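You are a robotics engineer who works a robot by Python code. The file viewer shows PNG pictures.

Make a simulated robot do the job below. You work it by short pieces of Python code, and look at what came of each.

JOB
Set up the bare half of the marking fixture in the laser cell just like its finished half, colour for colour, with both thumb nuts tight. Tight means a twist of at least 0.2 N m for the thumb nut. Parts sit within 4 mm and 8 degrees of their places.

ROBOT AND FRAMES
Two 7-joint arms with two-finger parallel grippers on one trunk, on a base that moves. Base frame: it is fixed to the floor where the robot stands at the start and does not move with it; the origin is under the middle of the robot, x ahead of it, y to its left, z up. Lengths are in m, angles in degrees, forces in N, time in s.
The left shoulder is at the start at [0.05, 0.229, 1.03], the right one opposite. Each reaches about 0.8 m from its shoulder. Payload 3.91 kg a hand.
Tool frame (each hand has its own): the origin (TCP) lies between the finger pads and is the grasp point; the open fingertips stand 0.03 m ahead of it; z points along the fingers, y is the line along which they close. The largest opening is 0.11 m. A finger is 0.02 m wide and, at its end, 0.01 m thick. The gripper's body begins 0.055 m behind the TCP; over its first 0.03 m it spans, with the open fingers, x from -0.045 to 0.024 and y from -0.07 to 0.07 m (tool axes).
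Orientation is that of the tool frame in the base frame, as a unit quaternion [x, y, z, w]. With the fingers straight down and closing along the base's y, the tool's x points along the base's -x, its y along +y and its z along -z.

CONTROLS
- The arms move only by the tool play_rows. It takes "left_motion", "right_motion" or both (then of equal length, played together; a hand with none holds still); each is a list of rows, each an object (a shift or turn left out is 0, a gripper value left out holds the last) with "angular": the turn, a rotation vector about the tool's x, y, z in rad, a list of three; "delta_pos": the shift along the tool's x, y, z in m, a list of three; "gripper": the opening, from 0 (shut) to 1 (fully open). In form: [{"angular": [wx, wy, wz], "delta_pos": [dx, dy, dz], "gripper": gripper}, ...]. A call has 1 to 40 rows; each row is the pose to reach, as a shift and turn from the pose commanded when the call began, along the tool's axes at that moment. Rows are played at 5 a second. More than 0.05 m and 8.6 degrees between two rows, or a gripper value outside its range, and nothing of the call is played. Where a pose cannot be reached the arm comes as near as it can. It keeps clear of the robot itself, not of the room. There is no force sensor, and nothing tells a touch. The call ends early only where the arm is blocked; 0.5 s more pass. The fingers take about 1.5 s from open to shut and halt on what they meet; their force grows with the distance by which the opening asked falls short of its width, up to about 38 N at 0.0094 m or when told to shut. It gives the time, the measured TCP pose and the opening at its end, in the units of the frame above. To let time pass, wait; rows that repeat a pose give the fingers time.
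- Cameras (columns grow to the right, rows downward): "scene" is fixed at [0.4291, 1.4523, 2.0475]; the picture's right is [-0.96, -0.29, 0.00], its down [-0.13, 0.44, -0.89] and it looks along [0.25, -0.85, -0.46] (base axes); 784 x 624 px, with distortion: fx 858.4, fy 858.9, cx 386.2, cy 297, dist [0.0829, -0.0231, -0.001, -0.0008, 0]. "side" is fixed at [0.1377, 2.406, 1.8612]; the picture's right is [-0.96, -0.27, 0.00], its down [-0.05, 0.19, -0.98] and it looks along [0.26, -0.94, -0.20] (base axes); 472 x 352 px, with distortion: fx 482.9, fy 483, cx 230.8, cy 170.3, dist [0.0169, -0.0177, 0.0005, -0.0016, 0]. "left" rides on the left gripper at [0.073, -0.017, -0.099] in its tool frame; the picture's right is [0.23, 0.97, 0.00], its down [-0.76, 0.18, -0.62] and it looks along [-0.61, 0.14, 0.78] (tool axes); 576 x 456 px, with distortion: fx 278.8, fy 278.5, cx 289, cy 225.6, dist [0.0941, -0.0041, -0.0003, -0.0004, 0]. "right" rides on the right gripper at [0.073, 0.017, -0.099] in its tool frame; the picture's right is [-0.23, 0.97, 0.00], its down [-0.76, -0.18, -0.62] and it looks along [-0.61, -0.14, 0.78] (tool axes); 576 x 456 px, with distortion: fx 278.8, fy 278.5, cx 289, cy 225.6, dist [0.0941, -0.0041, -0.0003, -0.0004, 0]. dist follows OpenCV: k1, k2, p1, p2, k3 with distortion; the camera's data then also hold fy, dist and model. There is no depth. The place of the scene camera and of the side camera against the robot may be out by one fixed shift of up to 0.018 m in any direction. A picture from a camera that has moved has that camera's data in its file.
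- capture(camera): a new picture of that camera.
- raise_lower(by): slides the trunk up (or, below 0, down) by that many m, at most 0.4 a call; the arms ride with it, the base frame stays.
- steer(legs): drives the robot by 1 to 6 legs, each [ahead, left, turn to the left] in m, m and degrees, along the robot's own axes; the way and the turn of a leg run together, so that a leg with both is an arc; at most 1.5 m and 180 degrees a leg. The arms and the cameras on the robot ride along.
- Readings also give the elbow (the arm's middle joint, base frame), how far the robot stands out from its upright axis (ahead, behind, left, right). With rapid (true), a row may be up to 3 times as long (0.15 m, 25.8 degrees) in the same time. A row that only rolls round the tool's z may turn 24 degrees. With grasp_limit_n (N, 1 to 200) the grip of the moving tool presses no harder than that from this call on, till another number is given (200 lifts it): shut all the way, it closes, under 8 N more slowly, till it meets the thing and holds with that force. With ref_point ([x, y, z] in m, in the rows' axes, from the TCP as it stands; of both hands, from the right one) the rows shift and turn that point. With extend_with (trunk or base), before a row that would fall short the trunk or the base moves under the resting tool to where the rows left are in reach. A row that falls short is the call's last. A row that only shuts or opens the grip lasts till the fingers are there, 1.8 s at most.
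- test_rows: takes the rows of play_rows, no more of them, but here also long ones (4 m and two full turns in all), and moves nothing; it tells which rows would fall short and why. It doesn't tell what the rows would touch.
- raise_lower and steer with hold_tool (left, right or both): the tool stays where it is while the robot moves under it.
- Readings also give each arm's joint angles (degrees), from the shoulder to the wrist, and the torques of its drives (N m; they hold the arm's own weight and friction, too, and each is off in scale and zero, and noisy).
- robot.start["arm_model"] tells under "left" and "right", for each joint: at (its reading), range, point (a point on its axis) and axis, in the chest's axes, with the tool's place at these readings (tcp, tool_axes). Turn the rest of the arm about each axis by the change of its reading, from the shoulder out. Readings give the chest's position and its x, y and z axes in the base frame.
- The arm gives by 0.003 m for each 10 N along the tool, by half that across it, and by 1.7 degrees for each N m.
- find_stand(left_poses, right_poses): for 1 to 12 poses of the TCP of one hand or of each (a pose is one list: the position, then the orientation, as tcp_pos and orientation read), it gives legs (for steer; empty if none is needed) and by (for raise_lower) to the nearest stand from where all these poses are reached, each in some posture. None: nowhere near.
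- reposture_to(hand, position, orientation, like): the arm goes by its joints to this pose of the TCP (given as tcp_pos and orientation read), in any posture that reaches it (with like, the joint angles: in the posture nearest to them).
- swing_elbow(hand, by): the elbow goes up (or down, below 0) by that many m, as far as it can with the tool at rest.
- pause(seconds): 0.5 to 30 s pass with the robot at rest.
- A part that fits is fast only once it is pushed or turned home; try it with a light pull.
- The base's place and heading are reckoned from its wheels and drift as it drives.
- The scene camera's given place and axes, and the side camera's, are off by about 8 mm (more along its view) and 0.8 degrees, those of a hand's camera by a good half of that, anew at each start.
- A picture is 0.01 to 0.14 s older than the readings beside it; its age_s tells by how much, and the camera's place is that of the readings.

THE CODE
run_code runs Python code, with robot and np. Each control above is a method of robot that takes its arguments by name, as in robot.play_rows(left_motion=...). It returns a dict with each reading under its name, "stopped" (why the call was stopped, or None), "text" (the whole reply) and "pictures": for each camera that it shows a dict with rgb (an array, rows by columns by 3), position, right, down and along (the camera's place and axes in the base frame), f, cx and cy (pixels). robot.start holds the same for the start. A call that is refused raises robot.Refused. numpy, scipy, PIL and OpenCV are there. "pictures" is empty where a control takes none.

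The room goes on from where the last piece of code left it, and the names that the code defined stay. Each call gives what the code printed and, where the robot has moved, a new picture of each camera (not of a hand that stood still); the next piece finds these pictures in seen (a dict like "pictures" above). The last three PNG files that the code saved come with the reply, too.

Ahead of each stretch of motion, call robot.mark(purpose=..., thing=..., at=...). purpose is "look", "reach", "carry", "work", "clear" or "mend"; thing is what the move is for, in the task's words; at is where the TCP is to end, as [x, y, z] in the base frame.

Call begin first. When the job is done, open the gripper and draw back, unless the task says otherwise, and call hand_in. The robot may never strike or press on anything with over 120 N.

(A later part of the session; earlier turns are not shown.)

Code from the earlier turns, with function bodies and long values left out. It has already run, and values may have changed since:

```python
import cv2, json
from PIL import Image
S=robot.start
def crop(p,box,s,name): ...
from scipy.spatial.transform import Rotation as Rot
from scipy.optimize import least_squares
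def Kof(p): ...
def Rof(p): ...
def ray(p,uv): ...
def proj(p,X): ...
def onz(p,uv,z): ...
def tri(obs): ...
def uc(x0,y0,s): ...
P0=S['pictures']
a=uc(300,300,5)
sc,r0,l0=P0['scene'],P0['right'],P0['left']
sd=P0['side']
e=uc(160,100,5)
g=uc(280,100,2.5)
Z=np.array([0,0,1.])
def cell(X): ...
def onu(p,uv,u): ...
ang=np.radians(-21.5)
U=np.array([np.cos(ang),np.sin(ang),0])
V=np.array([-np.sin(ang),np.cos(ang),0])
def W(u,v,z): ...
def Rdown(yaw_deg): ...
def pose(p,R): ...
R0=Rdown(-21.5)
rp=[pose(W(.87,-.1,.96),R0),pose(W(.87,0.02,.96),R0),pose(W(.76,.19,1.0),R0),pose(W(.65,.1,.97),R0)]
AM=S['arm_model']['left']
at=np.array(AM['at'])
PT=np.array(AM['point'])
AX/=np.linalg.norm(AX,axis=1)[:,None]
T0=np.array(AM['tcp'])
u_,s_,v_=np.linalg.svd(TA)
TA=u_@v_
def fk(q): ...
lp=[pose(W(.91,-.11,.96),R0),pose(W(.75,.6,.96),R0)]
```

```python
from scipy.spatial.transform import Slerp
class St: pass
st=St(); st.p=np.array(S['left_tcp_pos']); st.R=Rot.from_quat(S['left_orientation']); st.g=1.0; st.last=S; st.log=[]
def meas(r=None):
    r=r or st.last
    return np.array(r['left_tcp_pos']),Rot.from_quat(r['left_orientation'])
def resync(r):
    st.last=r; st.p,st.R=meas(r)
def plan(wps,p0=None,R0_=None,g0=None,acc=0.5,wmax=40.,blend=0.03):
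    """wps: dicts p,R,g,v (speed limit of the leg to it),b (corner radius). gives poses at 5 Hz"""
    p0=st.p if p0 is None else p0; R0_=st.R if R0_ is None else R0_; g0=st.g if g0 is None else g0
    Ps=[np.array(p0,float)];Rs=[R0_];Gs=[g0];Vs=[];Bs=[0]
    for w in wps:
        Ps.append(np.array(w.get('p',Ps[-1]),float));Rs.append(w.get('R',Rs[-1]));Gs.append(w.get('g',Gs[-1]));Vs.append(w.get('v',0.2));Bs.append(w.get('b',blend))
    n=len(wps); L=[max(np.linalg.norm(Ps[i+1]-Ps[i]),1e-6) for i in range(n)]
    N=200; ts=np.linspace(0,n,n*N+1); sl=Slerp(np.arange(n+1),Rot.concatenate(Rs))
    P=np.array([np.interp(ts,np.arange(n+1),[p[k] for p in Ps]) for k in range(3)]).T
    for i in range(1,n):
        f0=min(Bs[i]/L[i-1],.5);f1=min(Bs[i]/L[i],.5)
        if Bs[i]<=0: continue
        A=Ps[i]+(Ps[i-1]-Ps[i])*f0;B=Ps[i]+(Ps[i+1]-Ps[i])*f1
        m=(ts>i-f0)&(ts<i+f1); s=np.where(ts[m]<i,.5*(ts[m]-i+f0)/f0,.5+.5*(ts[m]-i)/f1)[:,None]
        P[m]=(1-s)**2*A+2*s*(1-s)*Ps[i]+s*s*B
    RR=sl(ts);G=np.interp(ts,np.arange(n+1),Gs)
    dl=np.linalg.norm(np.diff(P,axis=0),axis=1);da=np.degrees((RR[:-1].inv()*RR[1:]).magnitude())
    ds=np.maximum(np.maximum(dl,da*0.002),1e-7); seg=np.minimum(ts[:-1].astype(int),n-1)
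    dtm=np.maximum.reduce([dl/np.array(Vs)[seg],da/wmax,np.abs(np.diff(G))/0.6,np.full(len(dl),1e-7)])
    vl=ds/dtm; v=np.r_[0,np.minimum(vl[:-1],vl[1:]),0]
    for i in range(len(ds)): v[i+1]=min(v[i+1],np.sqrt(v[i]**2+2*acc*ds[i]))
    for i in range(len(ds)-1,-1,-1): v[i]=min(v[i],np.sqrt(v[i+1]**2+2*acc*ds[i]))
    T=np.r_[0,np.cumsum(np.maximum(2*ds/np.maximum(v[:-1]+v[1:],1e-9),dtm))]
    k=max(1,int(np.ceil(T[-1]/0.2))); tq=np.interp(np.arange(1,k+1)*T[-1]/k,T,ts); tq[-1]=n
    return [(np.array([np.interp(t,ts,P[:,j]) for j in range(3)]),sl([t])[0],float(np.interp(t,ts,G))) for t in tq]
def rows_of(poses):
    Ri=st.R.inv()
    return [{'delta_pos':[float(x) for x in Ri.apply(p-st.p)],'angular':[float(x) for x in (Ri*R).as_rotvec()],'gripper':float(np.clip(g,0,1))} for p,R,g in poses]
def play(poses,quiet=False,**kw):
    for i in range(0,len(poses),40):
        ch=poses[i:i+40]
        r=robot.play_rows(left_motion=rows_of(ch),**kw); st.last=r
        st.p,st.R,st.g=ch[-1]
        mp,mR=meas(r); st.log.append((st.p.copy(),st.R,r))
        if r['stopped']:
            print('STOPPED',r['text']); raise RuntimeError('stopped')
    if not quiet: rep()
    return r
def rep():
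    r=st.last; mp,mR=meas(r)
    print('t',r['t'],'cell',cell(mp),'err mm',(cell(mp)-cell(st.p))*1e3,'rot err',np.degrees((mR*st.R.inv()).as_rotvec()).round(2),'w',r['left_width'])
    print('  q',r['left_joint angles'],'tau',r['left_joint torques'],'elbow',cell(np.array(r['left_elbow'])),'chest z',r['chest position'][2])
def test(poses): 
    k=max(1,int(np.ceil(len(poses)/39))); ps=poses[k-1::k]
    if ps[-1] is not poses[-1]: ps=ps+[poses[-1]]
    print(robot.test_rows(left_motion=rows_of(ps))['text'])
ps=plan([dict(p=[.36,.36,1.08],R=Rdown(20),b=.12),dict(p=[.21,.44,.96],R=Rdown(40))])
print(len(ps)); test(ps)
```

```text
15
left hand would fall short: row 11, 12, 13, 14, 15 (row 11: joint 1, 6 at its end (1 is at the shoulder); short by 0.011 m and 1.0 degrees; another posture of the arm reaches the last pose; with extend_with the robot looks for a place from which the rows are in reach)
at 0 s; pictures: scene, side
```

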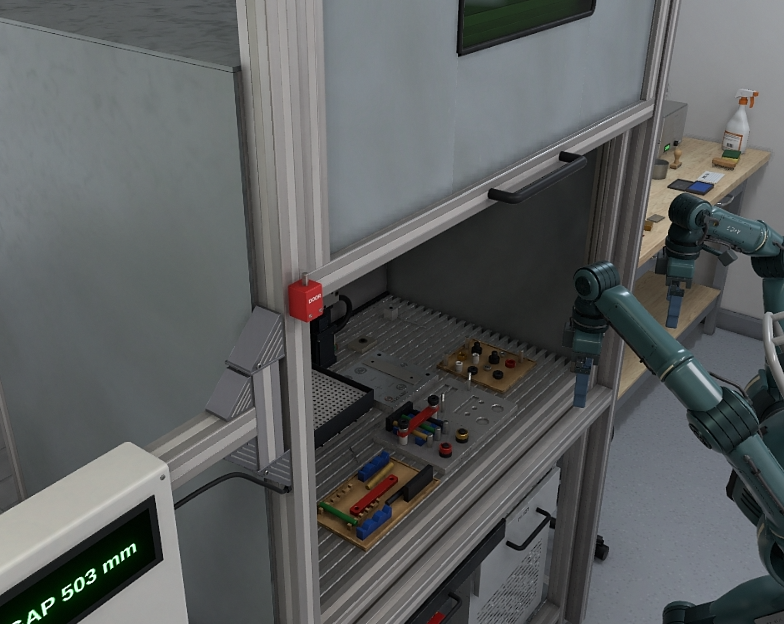

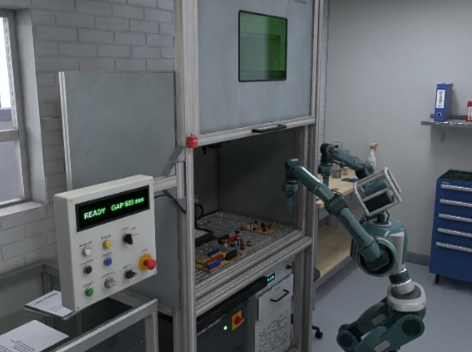

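```python
def ik(p,R,ez,q0):
    def f(q):
        t,Rm,pts=fk(q)
        return np.r_[(t-p)*100,Rot.from_matrix(Rm@R.as_matrix().T).as_rotvec()*20,(pts[3][2]-ez)*5]
    s=least_squares(f,q0,x_scale=30); return s.x,np.abs(s.fun[:6]).max(),fk(s.x)[2][3]
def study(u0,v0,th,zs,ez,tg):
    Rb=Rot.from_euler('z',th,degrees=True); o=np.array([u0,v0,zs])
    for n,p,yaw in tg:
        pl=Rb.inv().apply(np.array(p)-o); R=Rdown(yaw-th)
        q,e,el=ik(pl,R,ez-zs,np.array([40,50,-50,70,-70,80,0.]))
        q[6]=(q[6]+180)%360-180
        print(f'{n:8s}',q.round(0),round(e,2),'elbow',(Rb.apply(el)+o).round(2),'d',round(np.linalg.norm(pl+[0,0,.19]-[.05,.229,0]),3))
tg=[('pin1',(.875,-.105,.96),90),('pin3',(.73,-.135,.96),90),('pin2',(.87,0,.96),90),('stud',(.753,.12,1.0),90),('fence',(.8,.127,.97),90),('puck',(.655,.15,.97),90),('look',(.68,.2,1.1),90),('fenceT',(.642,.416,.97),90),('green',(.714,.577,.96),180),('V2',(.645,.555,.96),90),('V1',(.75,.42,.96),90)]
for args in [(.2,0,-38,1.25,1.12),(.2,0,-38,1.25,1.18),(.22,-.03,-28,1.25,1.13)]:
    print(args);study(*args,tg)
```

```text
(0.2, 0, -38, 1.25, 1.12)
pin1     [  59.   28.  -38.   52. -134.   98.  -44.] 0.0 elbow [0.66 0.1  1.12] d 0.565
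pin3     [  57.   38.  -60.   89. -116.   97.  -10.] 0.0 elbow [0.66 0.16 1.12] d 0.462
pin2     [  50.   47.  -39.   70. -121.   98.  -42.] 0.0 elbow [0.66 0.21 1.12] d 0.522
stud     [   4.   65.    3.  111. -112.  105.  -34.] 0.0 elbow [0.58 0.35 1.12] d 0.379
fence    [  12.   64.   -7.   98. -114.   99.  -41.] 0.0 elbow [0.59 0.34 1.12] d 0.43
puck     [-213.  119.  207.  131. -114.   99.  -28.] 0.0 elbow [0.5  0.4  1.12] d 0.289
look     [-21.  62.  49. 127. -98. 125. -34.] 0.0 elbow [0.52 0.39 1.12] d 0.306
fenceT   [ 121.  144. -109.  110. -113.   99.  -84.] 0.0 elbow [0.34 0.43 1.12] d 0.384
green    [ 139.  126. -104.   59. -128.   98.  -28.] 0.0 elbow [0.46 0.42 1.12] d 0.551
V2       [ 125.  139. -101.   80. -118.   98. -111.] 0.0 elbow [0.37 0.43 1.12] d 0.494
V1       [ -44.   53.   60.   87. -116.   97.  -86.] 0.0 elbow [0.45 0.42 1.12] d 0.469
(0.2, 0, -38, 1.25, 1.18)
pin1     [  74.   36.  -76.   52. -103.   85.  -36.] 0.0 elbow [0.68 0.12 1.18] d 0.565
pin3     [  73.   42.  -83.   89. -103.   85.   -5.] 0.0 elbow [0.68 0.16 1.18] d 0.462
pin2     [  67.   54.  -72.   70. -102.   85.  -37.] 0.0 elbow [0.67 0.23 1.18] d 0.522
stud     [   6.   77.   -8.  111. -103.   93.  -30.] 0.0 elbow [0.59 0.37 1.18] d 0.379
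fence    [  24.   76.  -30.   98. -103.   87.  -37.] 0.0 elbow [0.6  0.35 1.18] d 0.43
puck     [ 131.  109. -144.  131. -109.   87.  -23.] 0.0 elbow [0.52 0.42 1.18] d 0.289
look     [ 132.  111. -114.  127.  -92.  112.  -33.] 0.0 elbow [0.51 0.42 1.18] d 0.306
fenceT   [ 107.  140. -109.  110. -104.   87.  -80.] 0.0 elbow [0.34 0.45 1.18] d 0.384
green    [ 116.  122. -110.   59. -102.   85.  -22.] 0.0 elbow [0.45 0.45 1.18] d 0.551
V2       [ 108.  136. -105.   80. -102.   85. -106.] 0.0 elbow [0.36 0.45 1.18] d 0.494
V1       [ 116.  121. -117.   87. -103.   85.  -82.] 0.0 elbow [0.45 0.44 1.18] d 0.469
(0.22, -0.03, -28, 1.25, 1.13)
pin1     [  64.   19.  -46.   49. -131.   96.  -45.] 0.0 elbow [0.65 0.1  1.13] d 0.572
pin3     [  63.   30.  -69.   88. -114.   95.  -10.] 0.0 elbow [0.66 0.16 1.13] d 0.468
pin2     [  59.   39.  -52.   67. -119.   96.  -43.] 0.0 elbow [0.65 0.21 1.13] d 0.53
stud     [  27.   64.  -23.  109. -110.  103.  -34.] 0.0 elbow [0.57 0.35 1.13] d 0.387
fence    [  34.   62.  -32.   96. -113.   97.  -42.] 0.0 elbow [0.59 0.34 1.13] d 0.438
puck     [ -13.   67.    5.  129. -113.   97.  -28.] 0.0 elbow [0.5  0.41 1.13] d 0.297
look     [ -3.  66.  27. 126. -98. 123. -35.] 0.0 elbow [0.52 0.4  1.13] d 0.315
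fenceT   [ -55.   47.   64.  108. -112.   97.  -83.] 0.0 elbow [0.34 0.43 1.13] d 0.391
green    [ 152.  118. -122.   56. -125.   96.  -28.] 0.0 elbow [0.46 0.42 1.13] d 0.557
V2       [ 129.  129. -111.   78. -116.   95. -110.] 0.0 elbow [0.37 0.44 1.13] d 0.5
V1       [ -33.   62.   44.   85. -114.   95.  -86.] 0.0 elbow [0.45 0.42 1.13] d 0.476
at 0 s; pictures: none, as the robot has not moved
```

```python
print(study(.225,-.04,-25,1.27,1.13,tg))
def probe(x,y,h):
    Rb=Rot.from_euler('z',h,degrees=True)
    L=[pose(np.array([x,y,0])+Rb.apply([.05+.585*np.cos(np.radians(t)),.229+.585*np.sin(np.radians(t)),1.05]),Rdown(h+90)) for t in (0,40)]
    Rr=[pose(np.array([x,y,0])+Rb.apply([.05+.585*np.cos(np.radians(t)),-.229+.585*np.sin(np.radians(t)),1.05]),Rdown(h-90)) for t in (20,-80)]
    print((x,y,h),'u0',round(np.array([x,y,0])@U,3),robot.find_stand(left_poses=L,right_poses=Rr)['text'].replace('\n',' '))
for x,y in [(.15,-.075),(.15,-.15),(.225,-.075),(.225,-.15),(.3,0),(.3,-.075)]: probe(x,y,-45)
```

```text
pin1     [  60.   11.  -33.   45. -146.   97.  -51.] 0.0 elbow [0.64 0.08 1.13] d 0.579
pin3     [  59.   27.  -66.   86. -118.   96.  -13.] 0.0 elbow [0.64 0.15 1.13] d 0.475
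pin2     [  55.   33.  -46.   64. -125.   96.  -47.] 0.0 elbow [0.64 0.19 1.13] d 0.537
stud     [  27.   59.  -25.  107. -115.  103.  -37.] 0.0 elbow [0.56 0.34 1.13] d 0.395
fence    [  34.   56.  -32.   94. -117.   97.  -45.] 0.0 elbow [0.58 0.33 1.13] d 0.447
puck     [  -7.   64.   -3.  127. -117.   97.  -31.] 0.0 elbow [0.49 0.4  1.13] d 0.308
look     [   2.   62.   20.  125. -104.  123.  -39.] 0.0 elbow [0.51 0.39 1.13] d 0.318
fenceT   [ -48.   48.   57.  106. -116.   97.  -85.] 0.0 elbow [0.34 0.42 1.13] d 0.4
green    [ 168.  120. -129.   52. -135.   97.  -32.] 0.0 elbow [0.47 0.4  1.13] d 0.566
V2       [ -41.   52.   63.   75. -121.   96. -113.] 0.0 elbow [0.38 0.42 1.13] d 0.509
V1       [ -21.   60.   35.   82. -119.   96.  -88.] 0.0 elbow [0.45 0.41 1.13] d 0.486
None
(0.15, -0.075, -45) u0 0.167 legs: None by: None
(0.15, -0.15, -45) u0 0.195 legs: None by: None
(0.225, -0.075, -45) u0 0.237 legs: None by: None
(0.225, -0.15, -45) u0 0.264 legs: None by: None
(0.3, 0, -45) u0 0.279 legs: None by: None
(0.3, -0.075, -45) u0 0.307 legs: None by: None
at 0 s; pictures: scene, side
```

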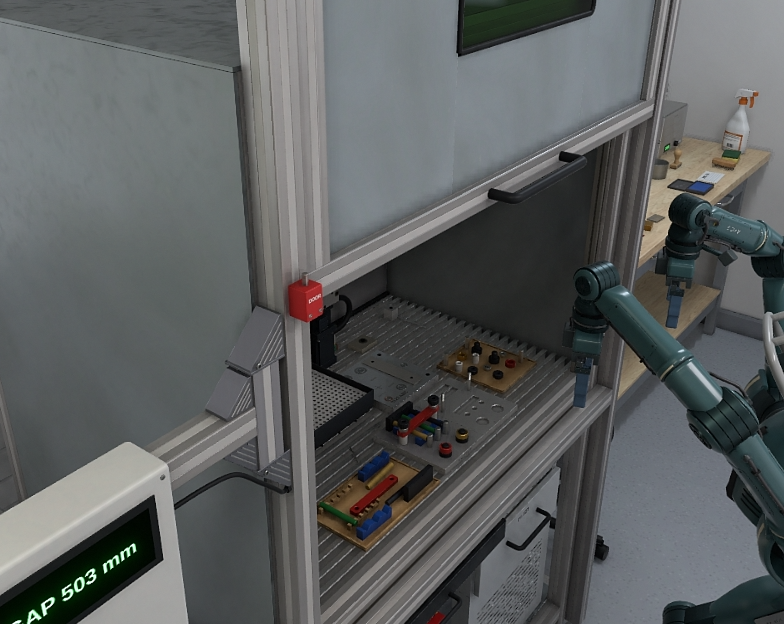

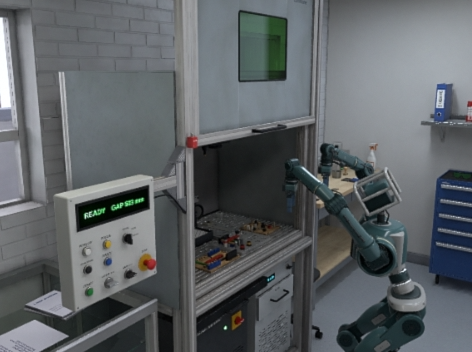

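```python
robot.mark(purpose='reach',thing='marking fixture',at=[0.461,0.106,1.226])
r=robot.raise_lower(by=0.23,hold_tool='both'); print(r['text']); st.last=r
```

```text
t: 3.9
left_tcp_pos: [0.4613, 0.1065, 1.2254]
left_orientation: [0.0, 1.0, 0.001, 0.002]
left_width: 0.1101
left_joint angles: [135.5, 21.9, -124.8, 90.9, -48.0, 78.9, -128.5]
left_joint torques: [14.89, 0.94, 5.36, -3.81, 0.17, 0.21, -0.12]
left_elbow: [0.2628, 0.3318, 1.4609]
right_tcp_pos: [0.313, -0.1614, 1.2677]
right_orientation: [0.001, 1.0, 0.0, 0.0]
right_width: 0.11
right_joint angles: [164.6, 35.8, -134.0, 120.7, -36.6, 77.8, -125.0]
right_joint torques: [7.34, -2.37, 3.19, -4.83, 0.11, 0.15, -0.07]
right_elbow: [0.1319, -0.4008, 1.5023]
trunk travel left (down, up): [-0.48, 0.023]
robot x, y, heading: [0.0033, 0.0022, -0.1]
stands out: [0.508, 0.295, 0.401, 0.47]
chest position: [-0.0004, 0.0004, 1.2583]
chest axes: [[1.0, 0.0, 0.0], [0.0, 1.0, 0.0], [0.0, 0.0, 1.0]]
at 4 s; pictures: scene, side
```

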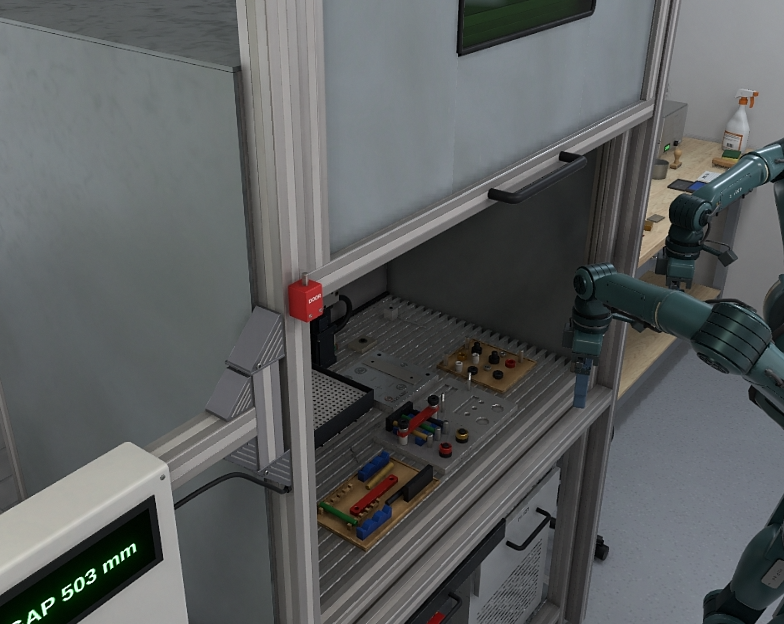

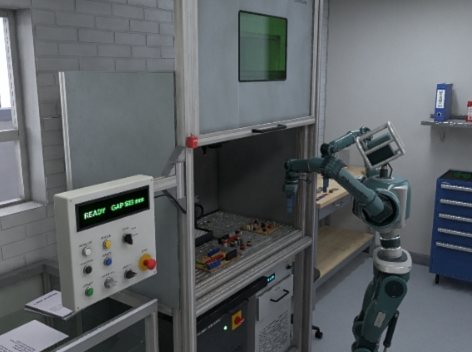

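```python
tgtL=np.array([.275,.425,1.08]); RL=Rdown(29)
qg,e,el=ik(tgtL-[0,0,1.26],RL,1.165-1.26,np.array([5,66,15,127,-100,112,-128.])); print(qg,e,el)
q0=np.array(r['left_joint angles'])
for s in np.linspace(0,1,9):
    t,Rm,pts=fk(q0+(qg-q0)*s); print(round(s,2),cell(t+[0,0,1.26]),cell(pts[5]+[0,0,1.26]),cell(pts[3]+[0,0,1.26]),Rm[:,2])
pR=np.array(r['right_tcp_pos']);RR_=Rot.from_quat(r['right_orientation'])
sv=(st.p,st.R); st.p,st.R=pR,RR_
rowsR=rows_of(plan([dict(p=[.27,-.31,1.13],R=RR_)])); st.p,st.R=sv
print(len(rowsR),robot.test_rows(right_motion=rowsR)['text'])
```

```text
[ -30.5228   68.219    44.6994  129.0783  -97.4538  110.9808 -126.8054] 4.718447854656915e-14 [ 0.0105  0.5221 -0.095 ]
0.0 [0.39   0.2681 1.2272] [0.3896 0.2677 1.4171] [0.125  0.4032 1.4615] [ 0.0025  0.0012 -1.    ]
0.12 [0.366  0.2105 1.1797] [0.3888 0.2528 1.3634] [0.1575 0.4445 1.3744] [-0.1939 -0.163  -0.9674]
0.25 [0.3446 0.1928 1.1612] [0.3756 0.2741 1.33  ] [0.156  0.4736 1.2814] [-0.3091 -0.3385 -0.8888]
0.38 [0.329  0.2144 1.1465] [0.3517 0.3256 1.2987] [0.1219 0.4905 1.1968] [-0.3265 -0.5007 -0.8017]
0.5 [0.3084 0.2649 1.1216] [0.3109 0.3899 1.2645] [0.0625 0.4969 1.1333] [-0.2538 -0.6078 -0.7525]
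0.62 [0.2714 0.3298 1.0897] [0.2522 0.4483 1.2368] [-0.0108  0.4959  1.0993] [-0.135  -0.6175 -0.7749]
0.75 [0.2159 0.3958 1.0646] [0.1865 0.4877 1.2281] [-0.0841  0.4918  1.0972] [-0.0332 -0.5072 -0.8612]
0.88 [0.1529 0.4532 1.0601] [0.1313 0.5032 1.242 ] [-0.1442  0.4887  1.1225] [ 0.0089 -0.2869 -0.9579]
1.0 [0.1001 0.4962 1.08  ] [0.1001 0.4962 1.2699] [-0.1816  0.4897  1.165 ] [ 0. -0. -1.]
8 every row is in reach
at 4 s; pictures: scene, side
```

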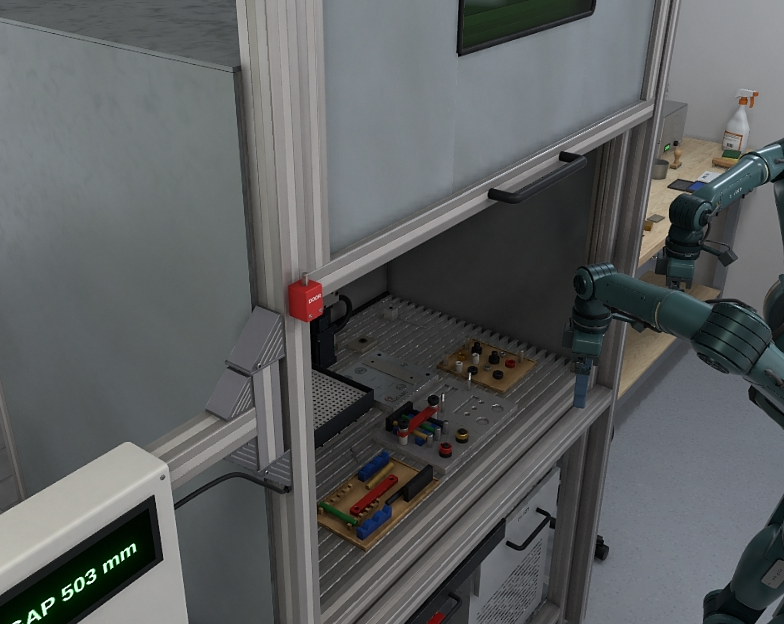

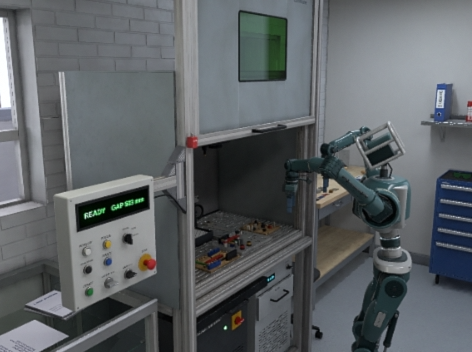

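```python
tgtL=np.array([.31,.41,1.075])
qg,e,el=ik(tgtL-[0,0,1.26],RL,1.155-1.26,np.array([-10,66,15,127,-100,112,-128.])); print(qg,e,el)
robot.mark(purpose='clear',thing='laser cell post',at=[.27,-.31,1.13])
r=robot.play_rows(right_motion=rowsR); print(r['stopped'],r['right_elbow'])
robot.mark(purpose='reach',thing='marking fixture',at=[float(x) for x in tgtL])
r=robot.reposture_to(hand='left',position=[float(x) for x in tgtL],orientation=[float(x) for x in RL.as_quat()],like=[float(x) for x in qg]); print(r['text']); st.last=r
```

```text
[  -8.3951   69.1147   22.1776  125.1107 -100.3114  112.1909 -123.5259] 3.0531133177191805e-13 [ 0.0532  0.5214 -0.105 ]
None [0.0806, -0.5391, 1.2748]
t: 11.1
left_tcp_pos: [0.3106, 0.4107, 1.0738]
left_orientation: [-0.251, 0.968, -0.002, -0.001]
left_width: 0.1101
left_joint angles: [-13.7, 73.3, 24.7, 124.8, -97.6, 107.5, -122.8]
left_joint torques: [6.23, 13.78, 5.95, 1.75, 0.2, 0.06, 0.0]
left_elbow: [0.0475, 0.527, 1.1754]
right_tcp_pos: [0.2689, -0.3105, 1.1284]
right_orientation: [0.0, 1.0, 0.001, 0.0]
right_width: 0.11
right_joint angles: [138.3, 87.7, -123.7, 140.9, -77.4, 97.6, -126.3]
right_joint torques: [5.23, -5.67, 4.2, -1.2, 0.09, 0.16, -0.04]
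right_elbow: [0.0768, -0.5389, 1.2739]
trunk travel left (down, up): [-0.48, 0.023]
robot x, y, heading: [0.0033, 0.0022, -0.1]
stands out: [0.359, 0.295, 0.597, 0.601]
chest position: [0.0006, 0.0006, 1.2599]
chest axes: [[1.0, 0.0, 0.0001], [0.0, 1.0, 0.0], [-0.0001, 0.0, 1.0]]
at 11 s; pictures: scene, right, left, side
```

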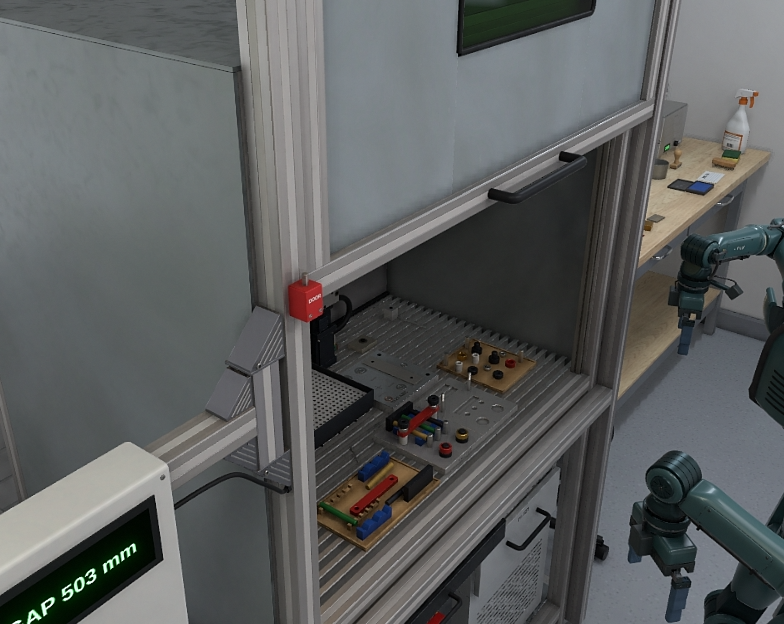

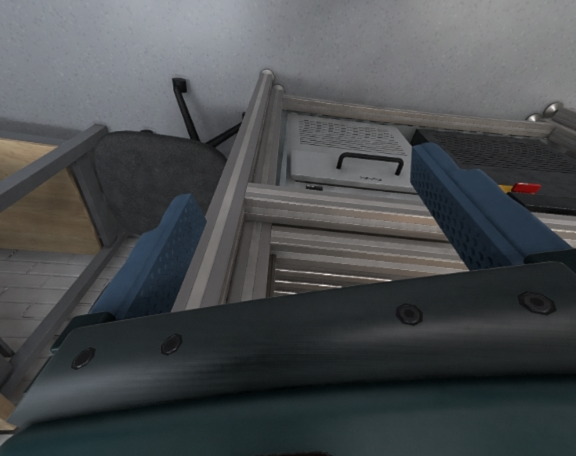

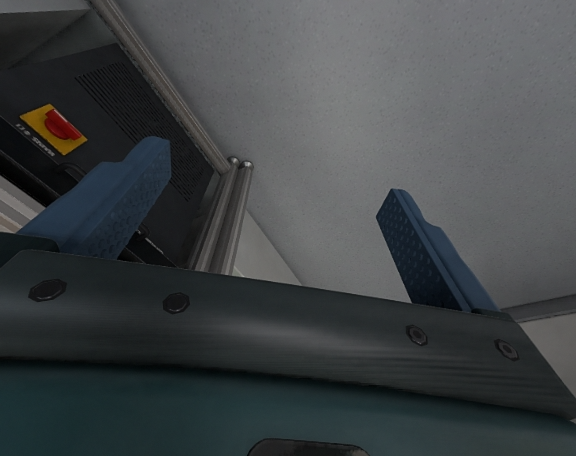

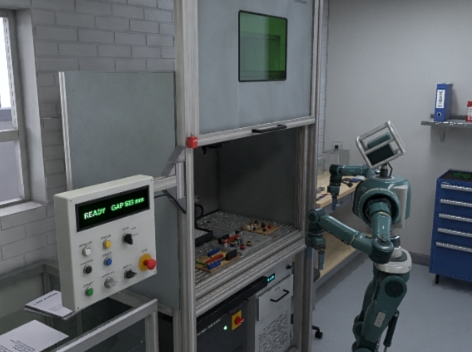

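```python
r1=seen['right']; l1=seen['left']
for n,pa,pb in [('foot',(234,64),(267,73)),('foot2',(246,78),(278,89)),('sill',(172,149),(247,187)),('handle',(280,131),(342,154)),('footL',(493,98),(556,107))]:
    X,res=tri([(r0,pa),(r1,pb)]);print(n,cell(X),res)
X,res=tri([(l0,(375,138)),(l1,(247,164))]);print(cell(X),res)
crop(r1,(150,50,576,300),3,'a.png');crop(r0,(150,50,576,300),3,'b.png')
```

```text
foot [ 0.5481 -0.2541 -0.0987] [0.001 0.001]
foot2 [ 0.6024 -0.2019 -0.122 ] [0.0019 0.0019]
sill [ 0.5312 -0.2354  0.8433] [0.0038 0.0038]
handle [ 0.5648 -0.0293  0.5763] [0.0008 0.0008]
footL [0.5128 0.8873 0.0174] [0. 0.]
[0.5203 0.8469 0.0282] [0.001 0.001]
at 11 s; pictures: a.png, b.png
```

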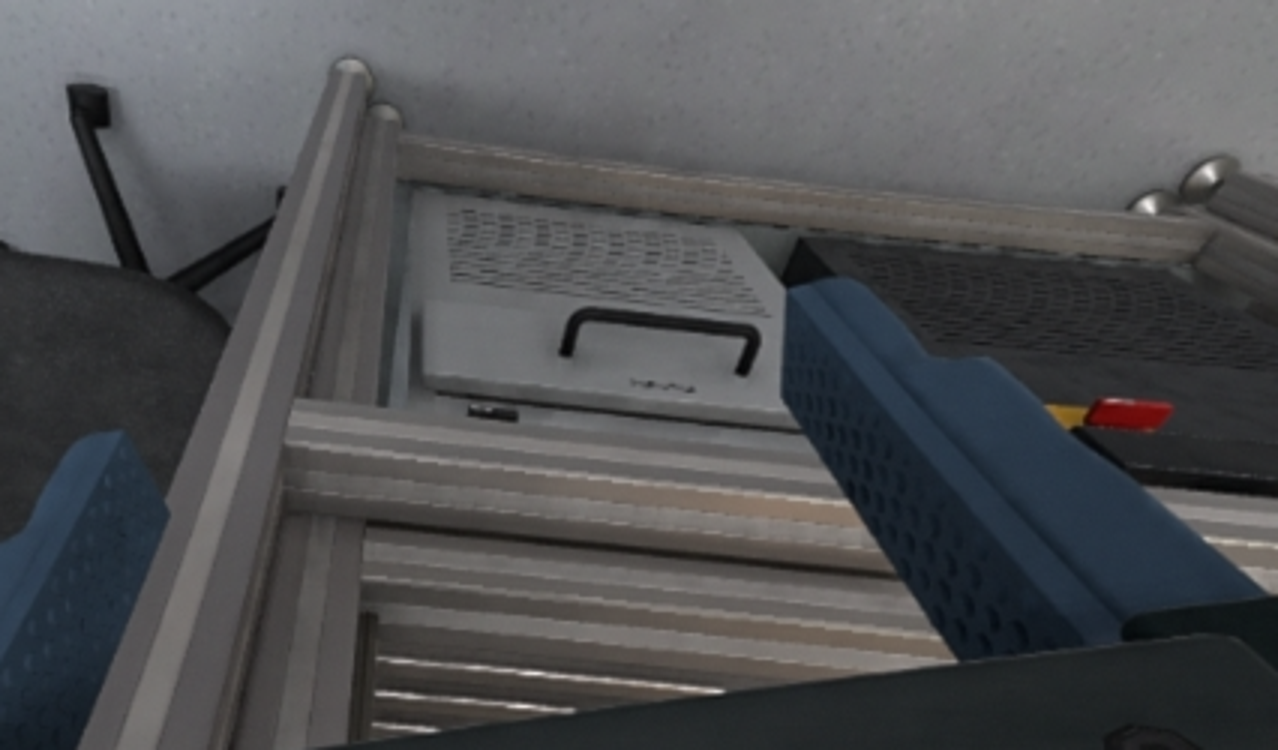

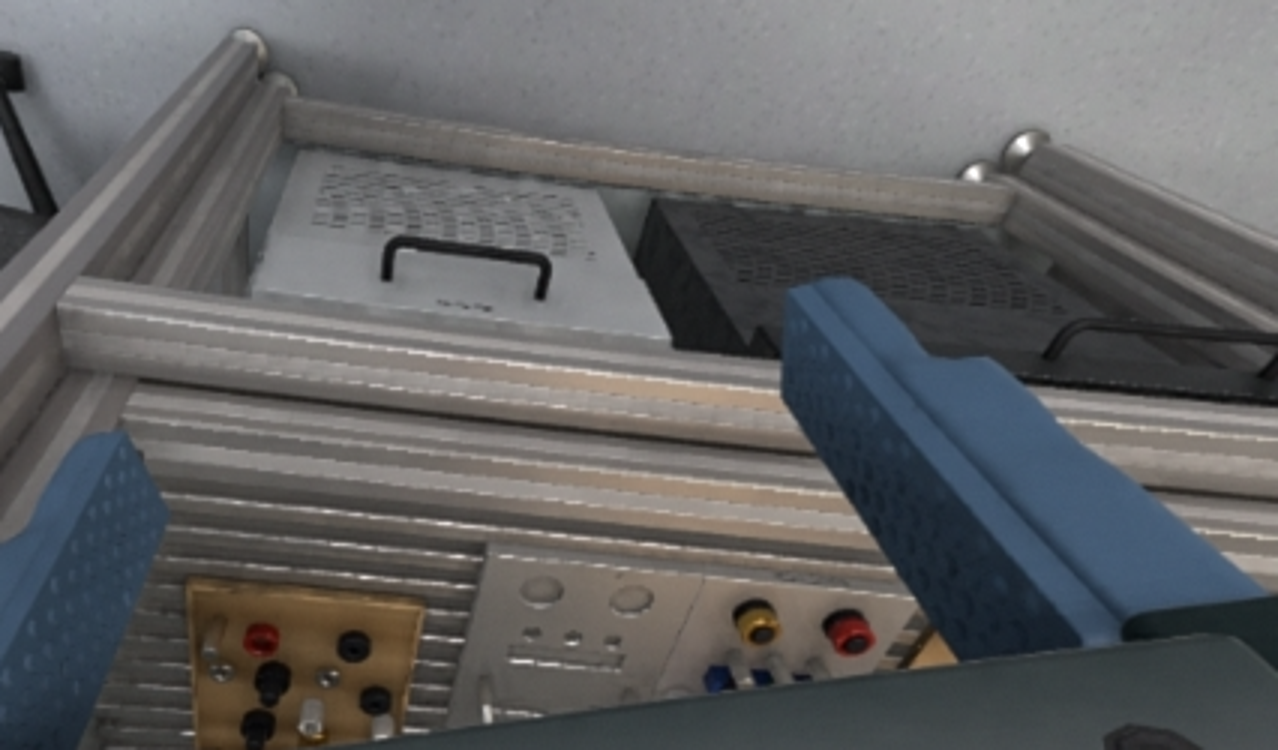

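```python
robot.mark(purpose='reach',thing='marking fixture',at=[float(x) for x in W(.685,.17,1.075)])
r=robot.steer(legs=[[0.222,-0.027,-50.5]]); print(r['text']); resync(r); rep()
```

```text
t: 14.0
left_tcp_pos: [0.7005, -0.0982, 1.0741]
left_orientation: [0.193, 0.981, 0.0, -0.002]
left_width: 0.1101
left_joint angles: [-13.7, 73.3, 24.7, 124.9, -97.6, 107.7, -122.8]
left_joint torques: [4.59, 12.4, 6.45, 1.12, 0.01, 0.11, -0.05]
left_elbow: [0.6281, 0.1795, 1.177]
right_tcp_pos: [0.1133, -0.5192, 1.1308]
right_orientation: [0.433, 0.901, 0.001, 0.0]
right_width: 0.11
right_joint angles: [138.4, 87.7, -123.7, 140.9, -77.4, 97.7, -126.3]
right_joint torques: [4.89, -6.51, 4.13, -1.41, -0.04, 0.08, -0.03]
right_elbow: [-0.1855, -0.5133, 1.2703]
trunk travel left (down, up): [-0.48, 0.023]
robot x, y, heading: [0.182, -0.1153, -51.0]
stands out: [0.358, 0.295, 0.597, 0.601]
chest position: [0.1865, -0.114, 1.2603]
chest axes: [[0.6273, -0.7788, 0.0002], [0.7788, 0.6273, 0.0], [-0.0001, 0.0001, 1.0]]
t 14.0 cell [0.6877 0.1654 1.0741] err mm [0. 0. 0.] rot err [0. 0. 0.] w 0.1101
  q [-13.7, 73.3, 24.7, 124.9, -97.6, 107.7, -122.8] tau [4.59, 12.4, 6.45, 1.12, 0.01, 0.11, -0.05] elbow [0.5186 0.3972 1.177 ] chest z 1.2603
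at 14 s; pictures: scene, right, left, side
```

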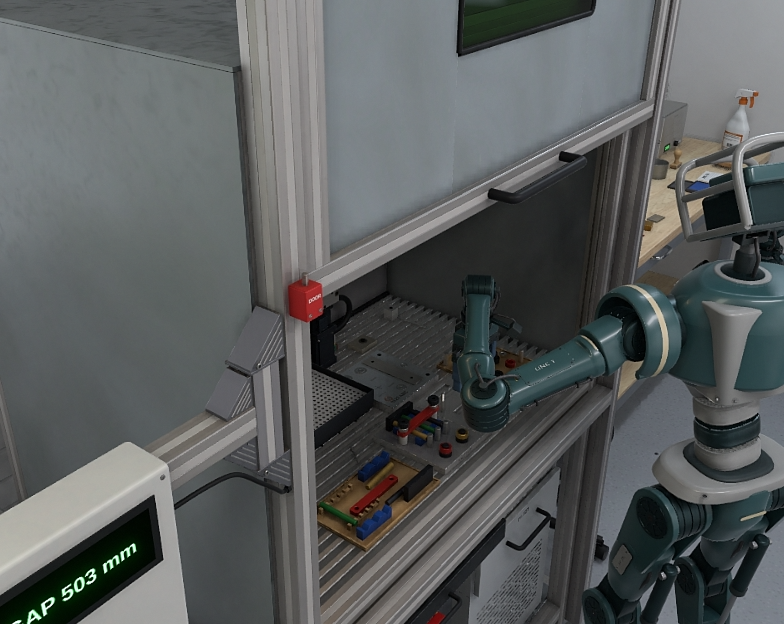

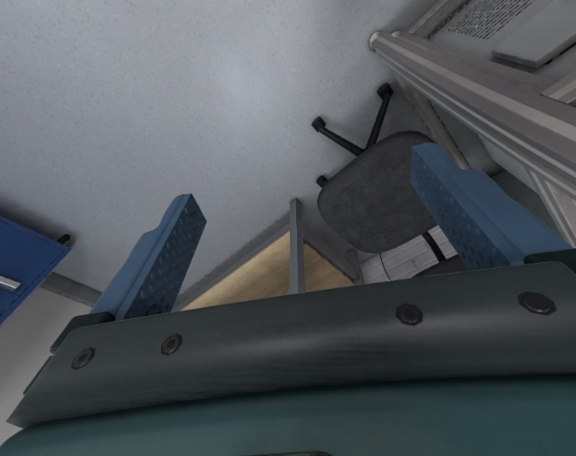

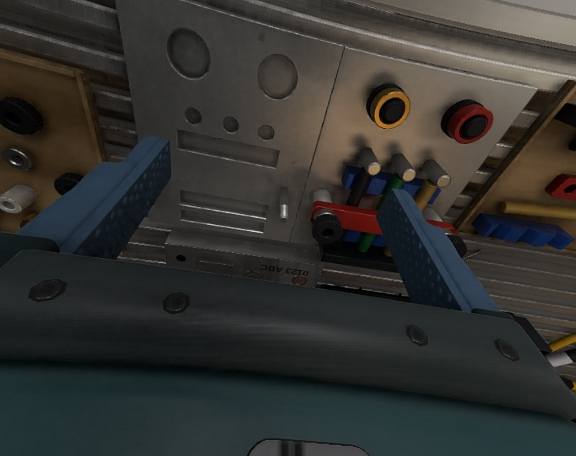

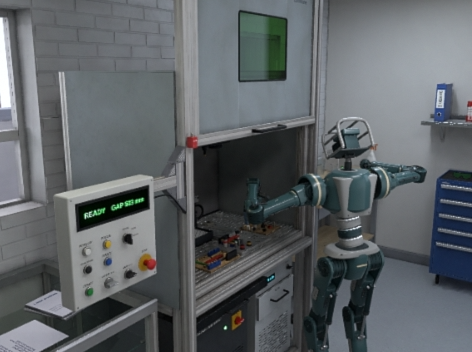

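```python
views={}
def keep(name,p=None):
    p=dict(p or robot.capture(camera='left')['pictures']['left'])
    p['cmd']=(st.p.copy(),st.R); p['meas']=meas(); p['w']=st.last['left_width']; views[name]=p; return p
v1=keep('v1',seen['left'])
mp,mR=meas(); print(mR.inv().apply(v1['position']-mp), mR.inv().as_matrix()@Rof(v1))
def gam(im,g=0.7): return (255*(im/255.)**g).astype(np.uint8)
def ortho(p,z,u0,u1,v0,v1_,res=0.0002,grid=0.01,g=0.7):
    us=np.arange(u1,u0,-res);vs=np.arange(v1_,v0,-res)
    X=us[:,None,None]*U+vs[None,:,None]*V+z*Z
    c=(X.reshape(-1,3)-p['position'])@Rof(p); x=c[:,0]/c[:,2];y=c[:,1]/c[:,2];r2=x*x+y*y;k1,k2,p1,p2,_=p['dist']
    f=1+k1*r2+k2*r2*r2
    mx=(p['f']*(x*f+2*p1*x*y+p2*(r2+2*x*x))+p['cx']);my=(p['fy']*(y*f+p1*(r2+2*y*y)+2*p2*x*y)+p['cy'])
    mx[(c[:,2]<=0)|(r2>4)]=-100
    im=cv2.remap(gam(p['rgb'],g),mx.reshape(len(us),-1).astype(np.float32),my.reshape(len(us),-1).astype(np.float32),cv2.INTER_CUBIC)
    if grid:
        for uu in np.arange(np.ceil(u0/grid)*grid,u1,grid):
            yy=int(round((u1-uu)/res)); cv2.putText(im,f'{uu*1000:.0f}',(2,yy+4),0,.45,(255,255,0),1)
            for vv in np.arange(np.ceil(v0/grid)*grid,v1_,grid): cv2.circle(im,(int(round((v1_-vv)/res)),yy),1,(0,255,255),-1)
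        for vv in np.arange(np.ceil(v0/grid)*grid,v1_,grid): cv2.putText(im,f'{vv*1000:.0f}',(int((v1_-vv)/res)-14,12),0,.45,(255,255,0),1)
    return im
def save(im,n): Image.fromarray(im).save(n)
def zoom(p,box,s,g=0.7):
    im=gam(p['rgb'],g)[box[1]:box[3],box[0]:box[2]]; return cv2.resize(im,None,fx=s,fy=s,interpolation=cv2.INTER_CUBIC)
save(zoom(v1,(100,0,540,300),4),'a.png')
save(ortho(v1,.94,.60,.85,.03,.37,0.0002),'b.png')
```

```text
[ 0.0742 -0.0185 -0.0992] [[ 0.2289 -0.7606 -0.6075]
 [ 0.9734  0.1789  0.1429]
 [-0.     -0.6241  0.7813]]
at 14 s; pictures: a.png, b.png
```

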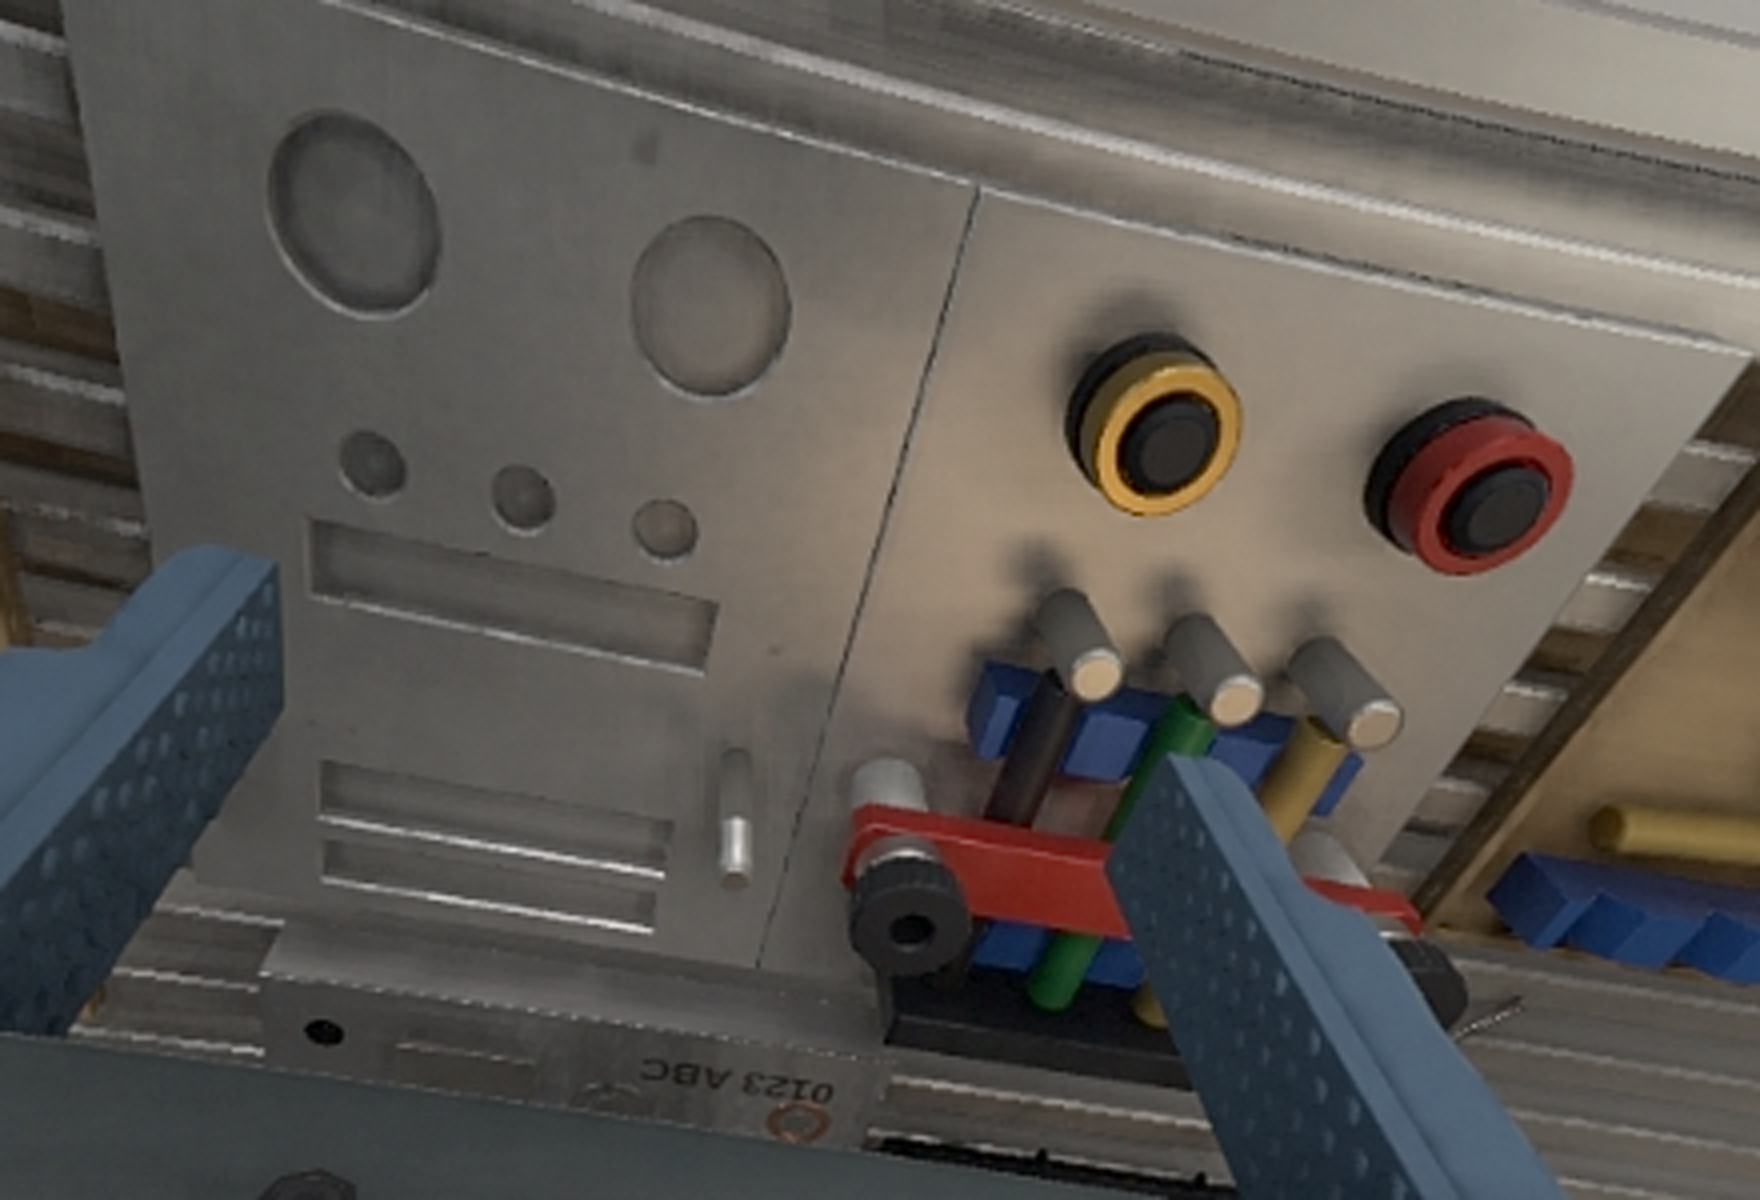

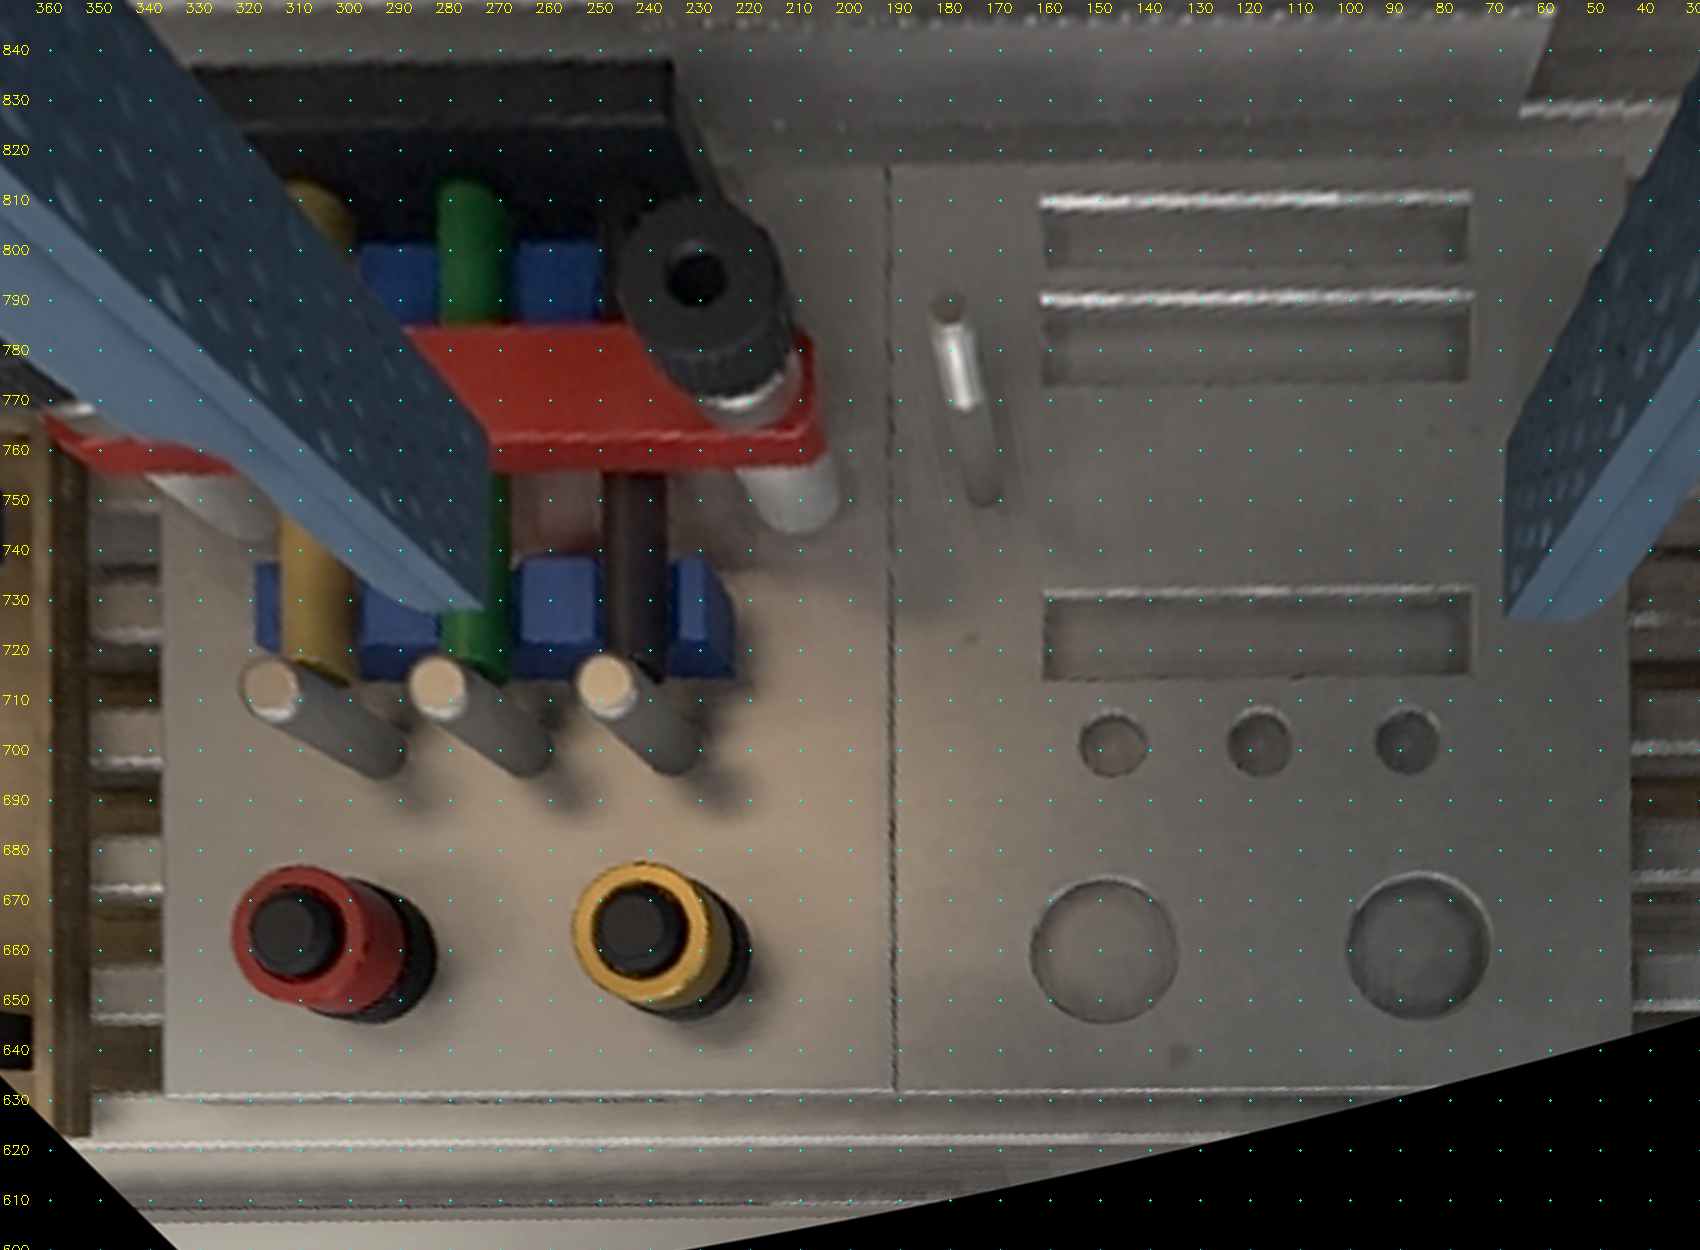

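```python
def Rc(yaw): return Rdown(yaw+np.degrees(ang))
def mark(purpose,thing,p): robot.mark(purpose=purpose,thing=thing,at=[round(float(x),4) for x in p])
psA=plan([dict(p=W(.715,.205,1.06),R=Rc(48))])
test(plan([dict(p=W(.715,.205,1.06),R=Rc(48)),dict(p=W(.725,.31,1.055),R=Rc(85)),dict(p=W(.74,.41,1.045),R=Rc(90))]))
mark('reach','blue V-block',W(.74,.41,1.045))
play(psA); v2=keep('v2')
play(plan([dict(p=W(.725,.31,1.055),R=Rc(85))])); v3=keep('v3')
for p in (v2,v3):
    mp,mR=p['meas']; cp,cR=p['cmd']; print(mR.inv().apply(p['position']-mp),cR.inv().apply(p['position']-cp))
save(zoom(v2,(0,0,576,330),3),'a.png');save(zoom(v3,(0,0,576,330),3),'b.png')
```

```text
every row is in reach
t 15.9 cell [0.7149 0.2035 1.0606] err mm [-0.1255 -1.5404  0.6   ] rot err [-0.03  0.11  0.1 ] w 0.1101
  q [-26.6, 73.6, 35.5, 117.7, -99.5, 103.6, -84.2] tau [4.7, 12.84, 6.74, 1.43, -0.08, 0.15, -0.1] elbow [0.5016 0.4057 1.1828] chest z 1.2596
t 17.6 cell [0.7247 0.3098 1.0571] err mm [-0.3    -0.2429  2.1   ] rot err [-0.29 -0.18  0.  ] w 0.1101
  q [-41.2, 65.0, 56.0, 107.6, -104.6, 106.3, -68.8] tau [2.19, 13.62, 6.06, 1.63, -0.13, 0.06, -0.14] elbow [0.4566 0.4201 1.1656] chest z 1.2613
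[ 0.0735 -0.0182 -0.0996] [ 0.0746 -0.0194 -0.1003]
[ 0.0738 -0.0167 -0.097 ] [ 0.0738 -0.0159 -0.0994]
at 18 s; pictures: scene, left, side, a.png, b.png
```

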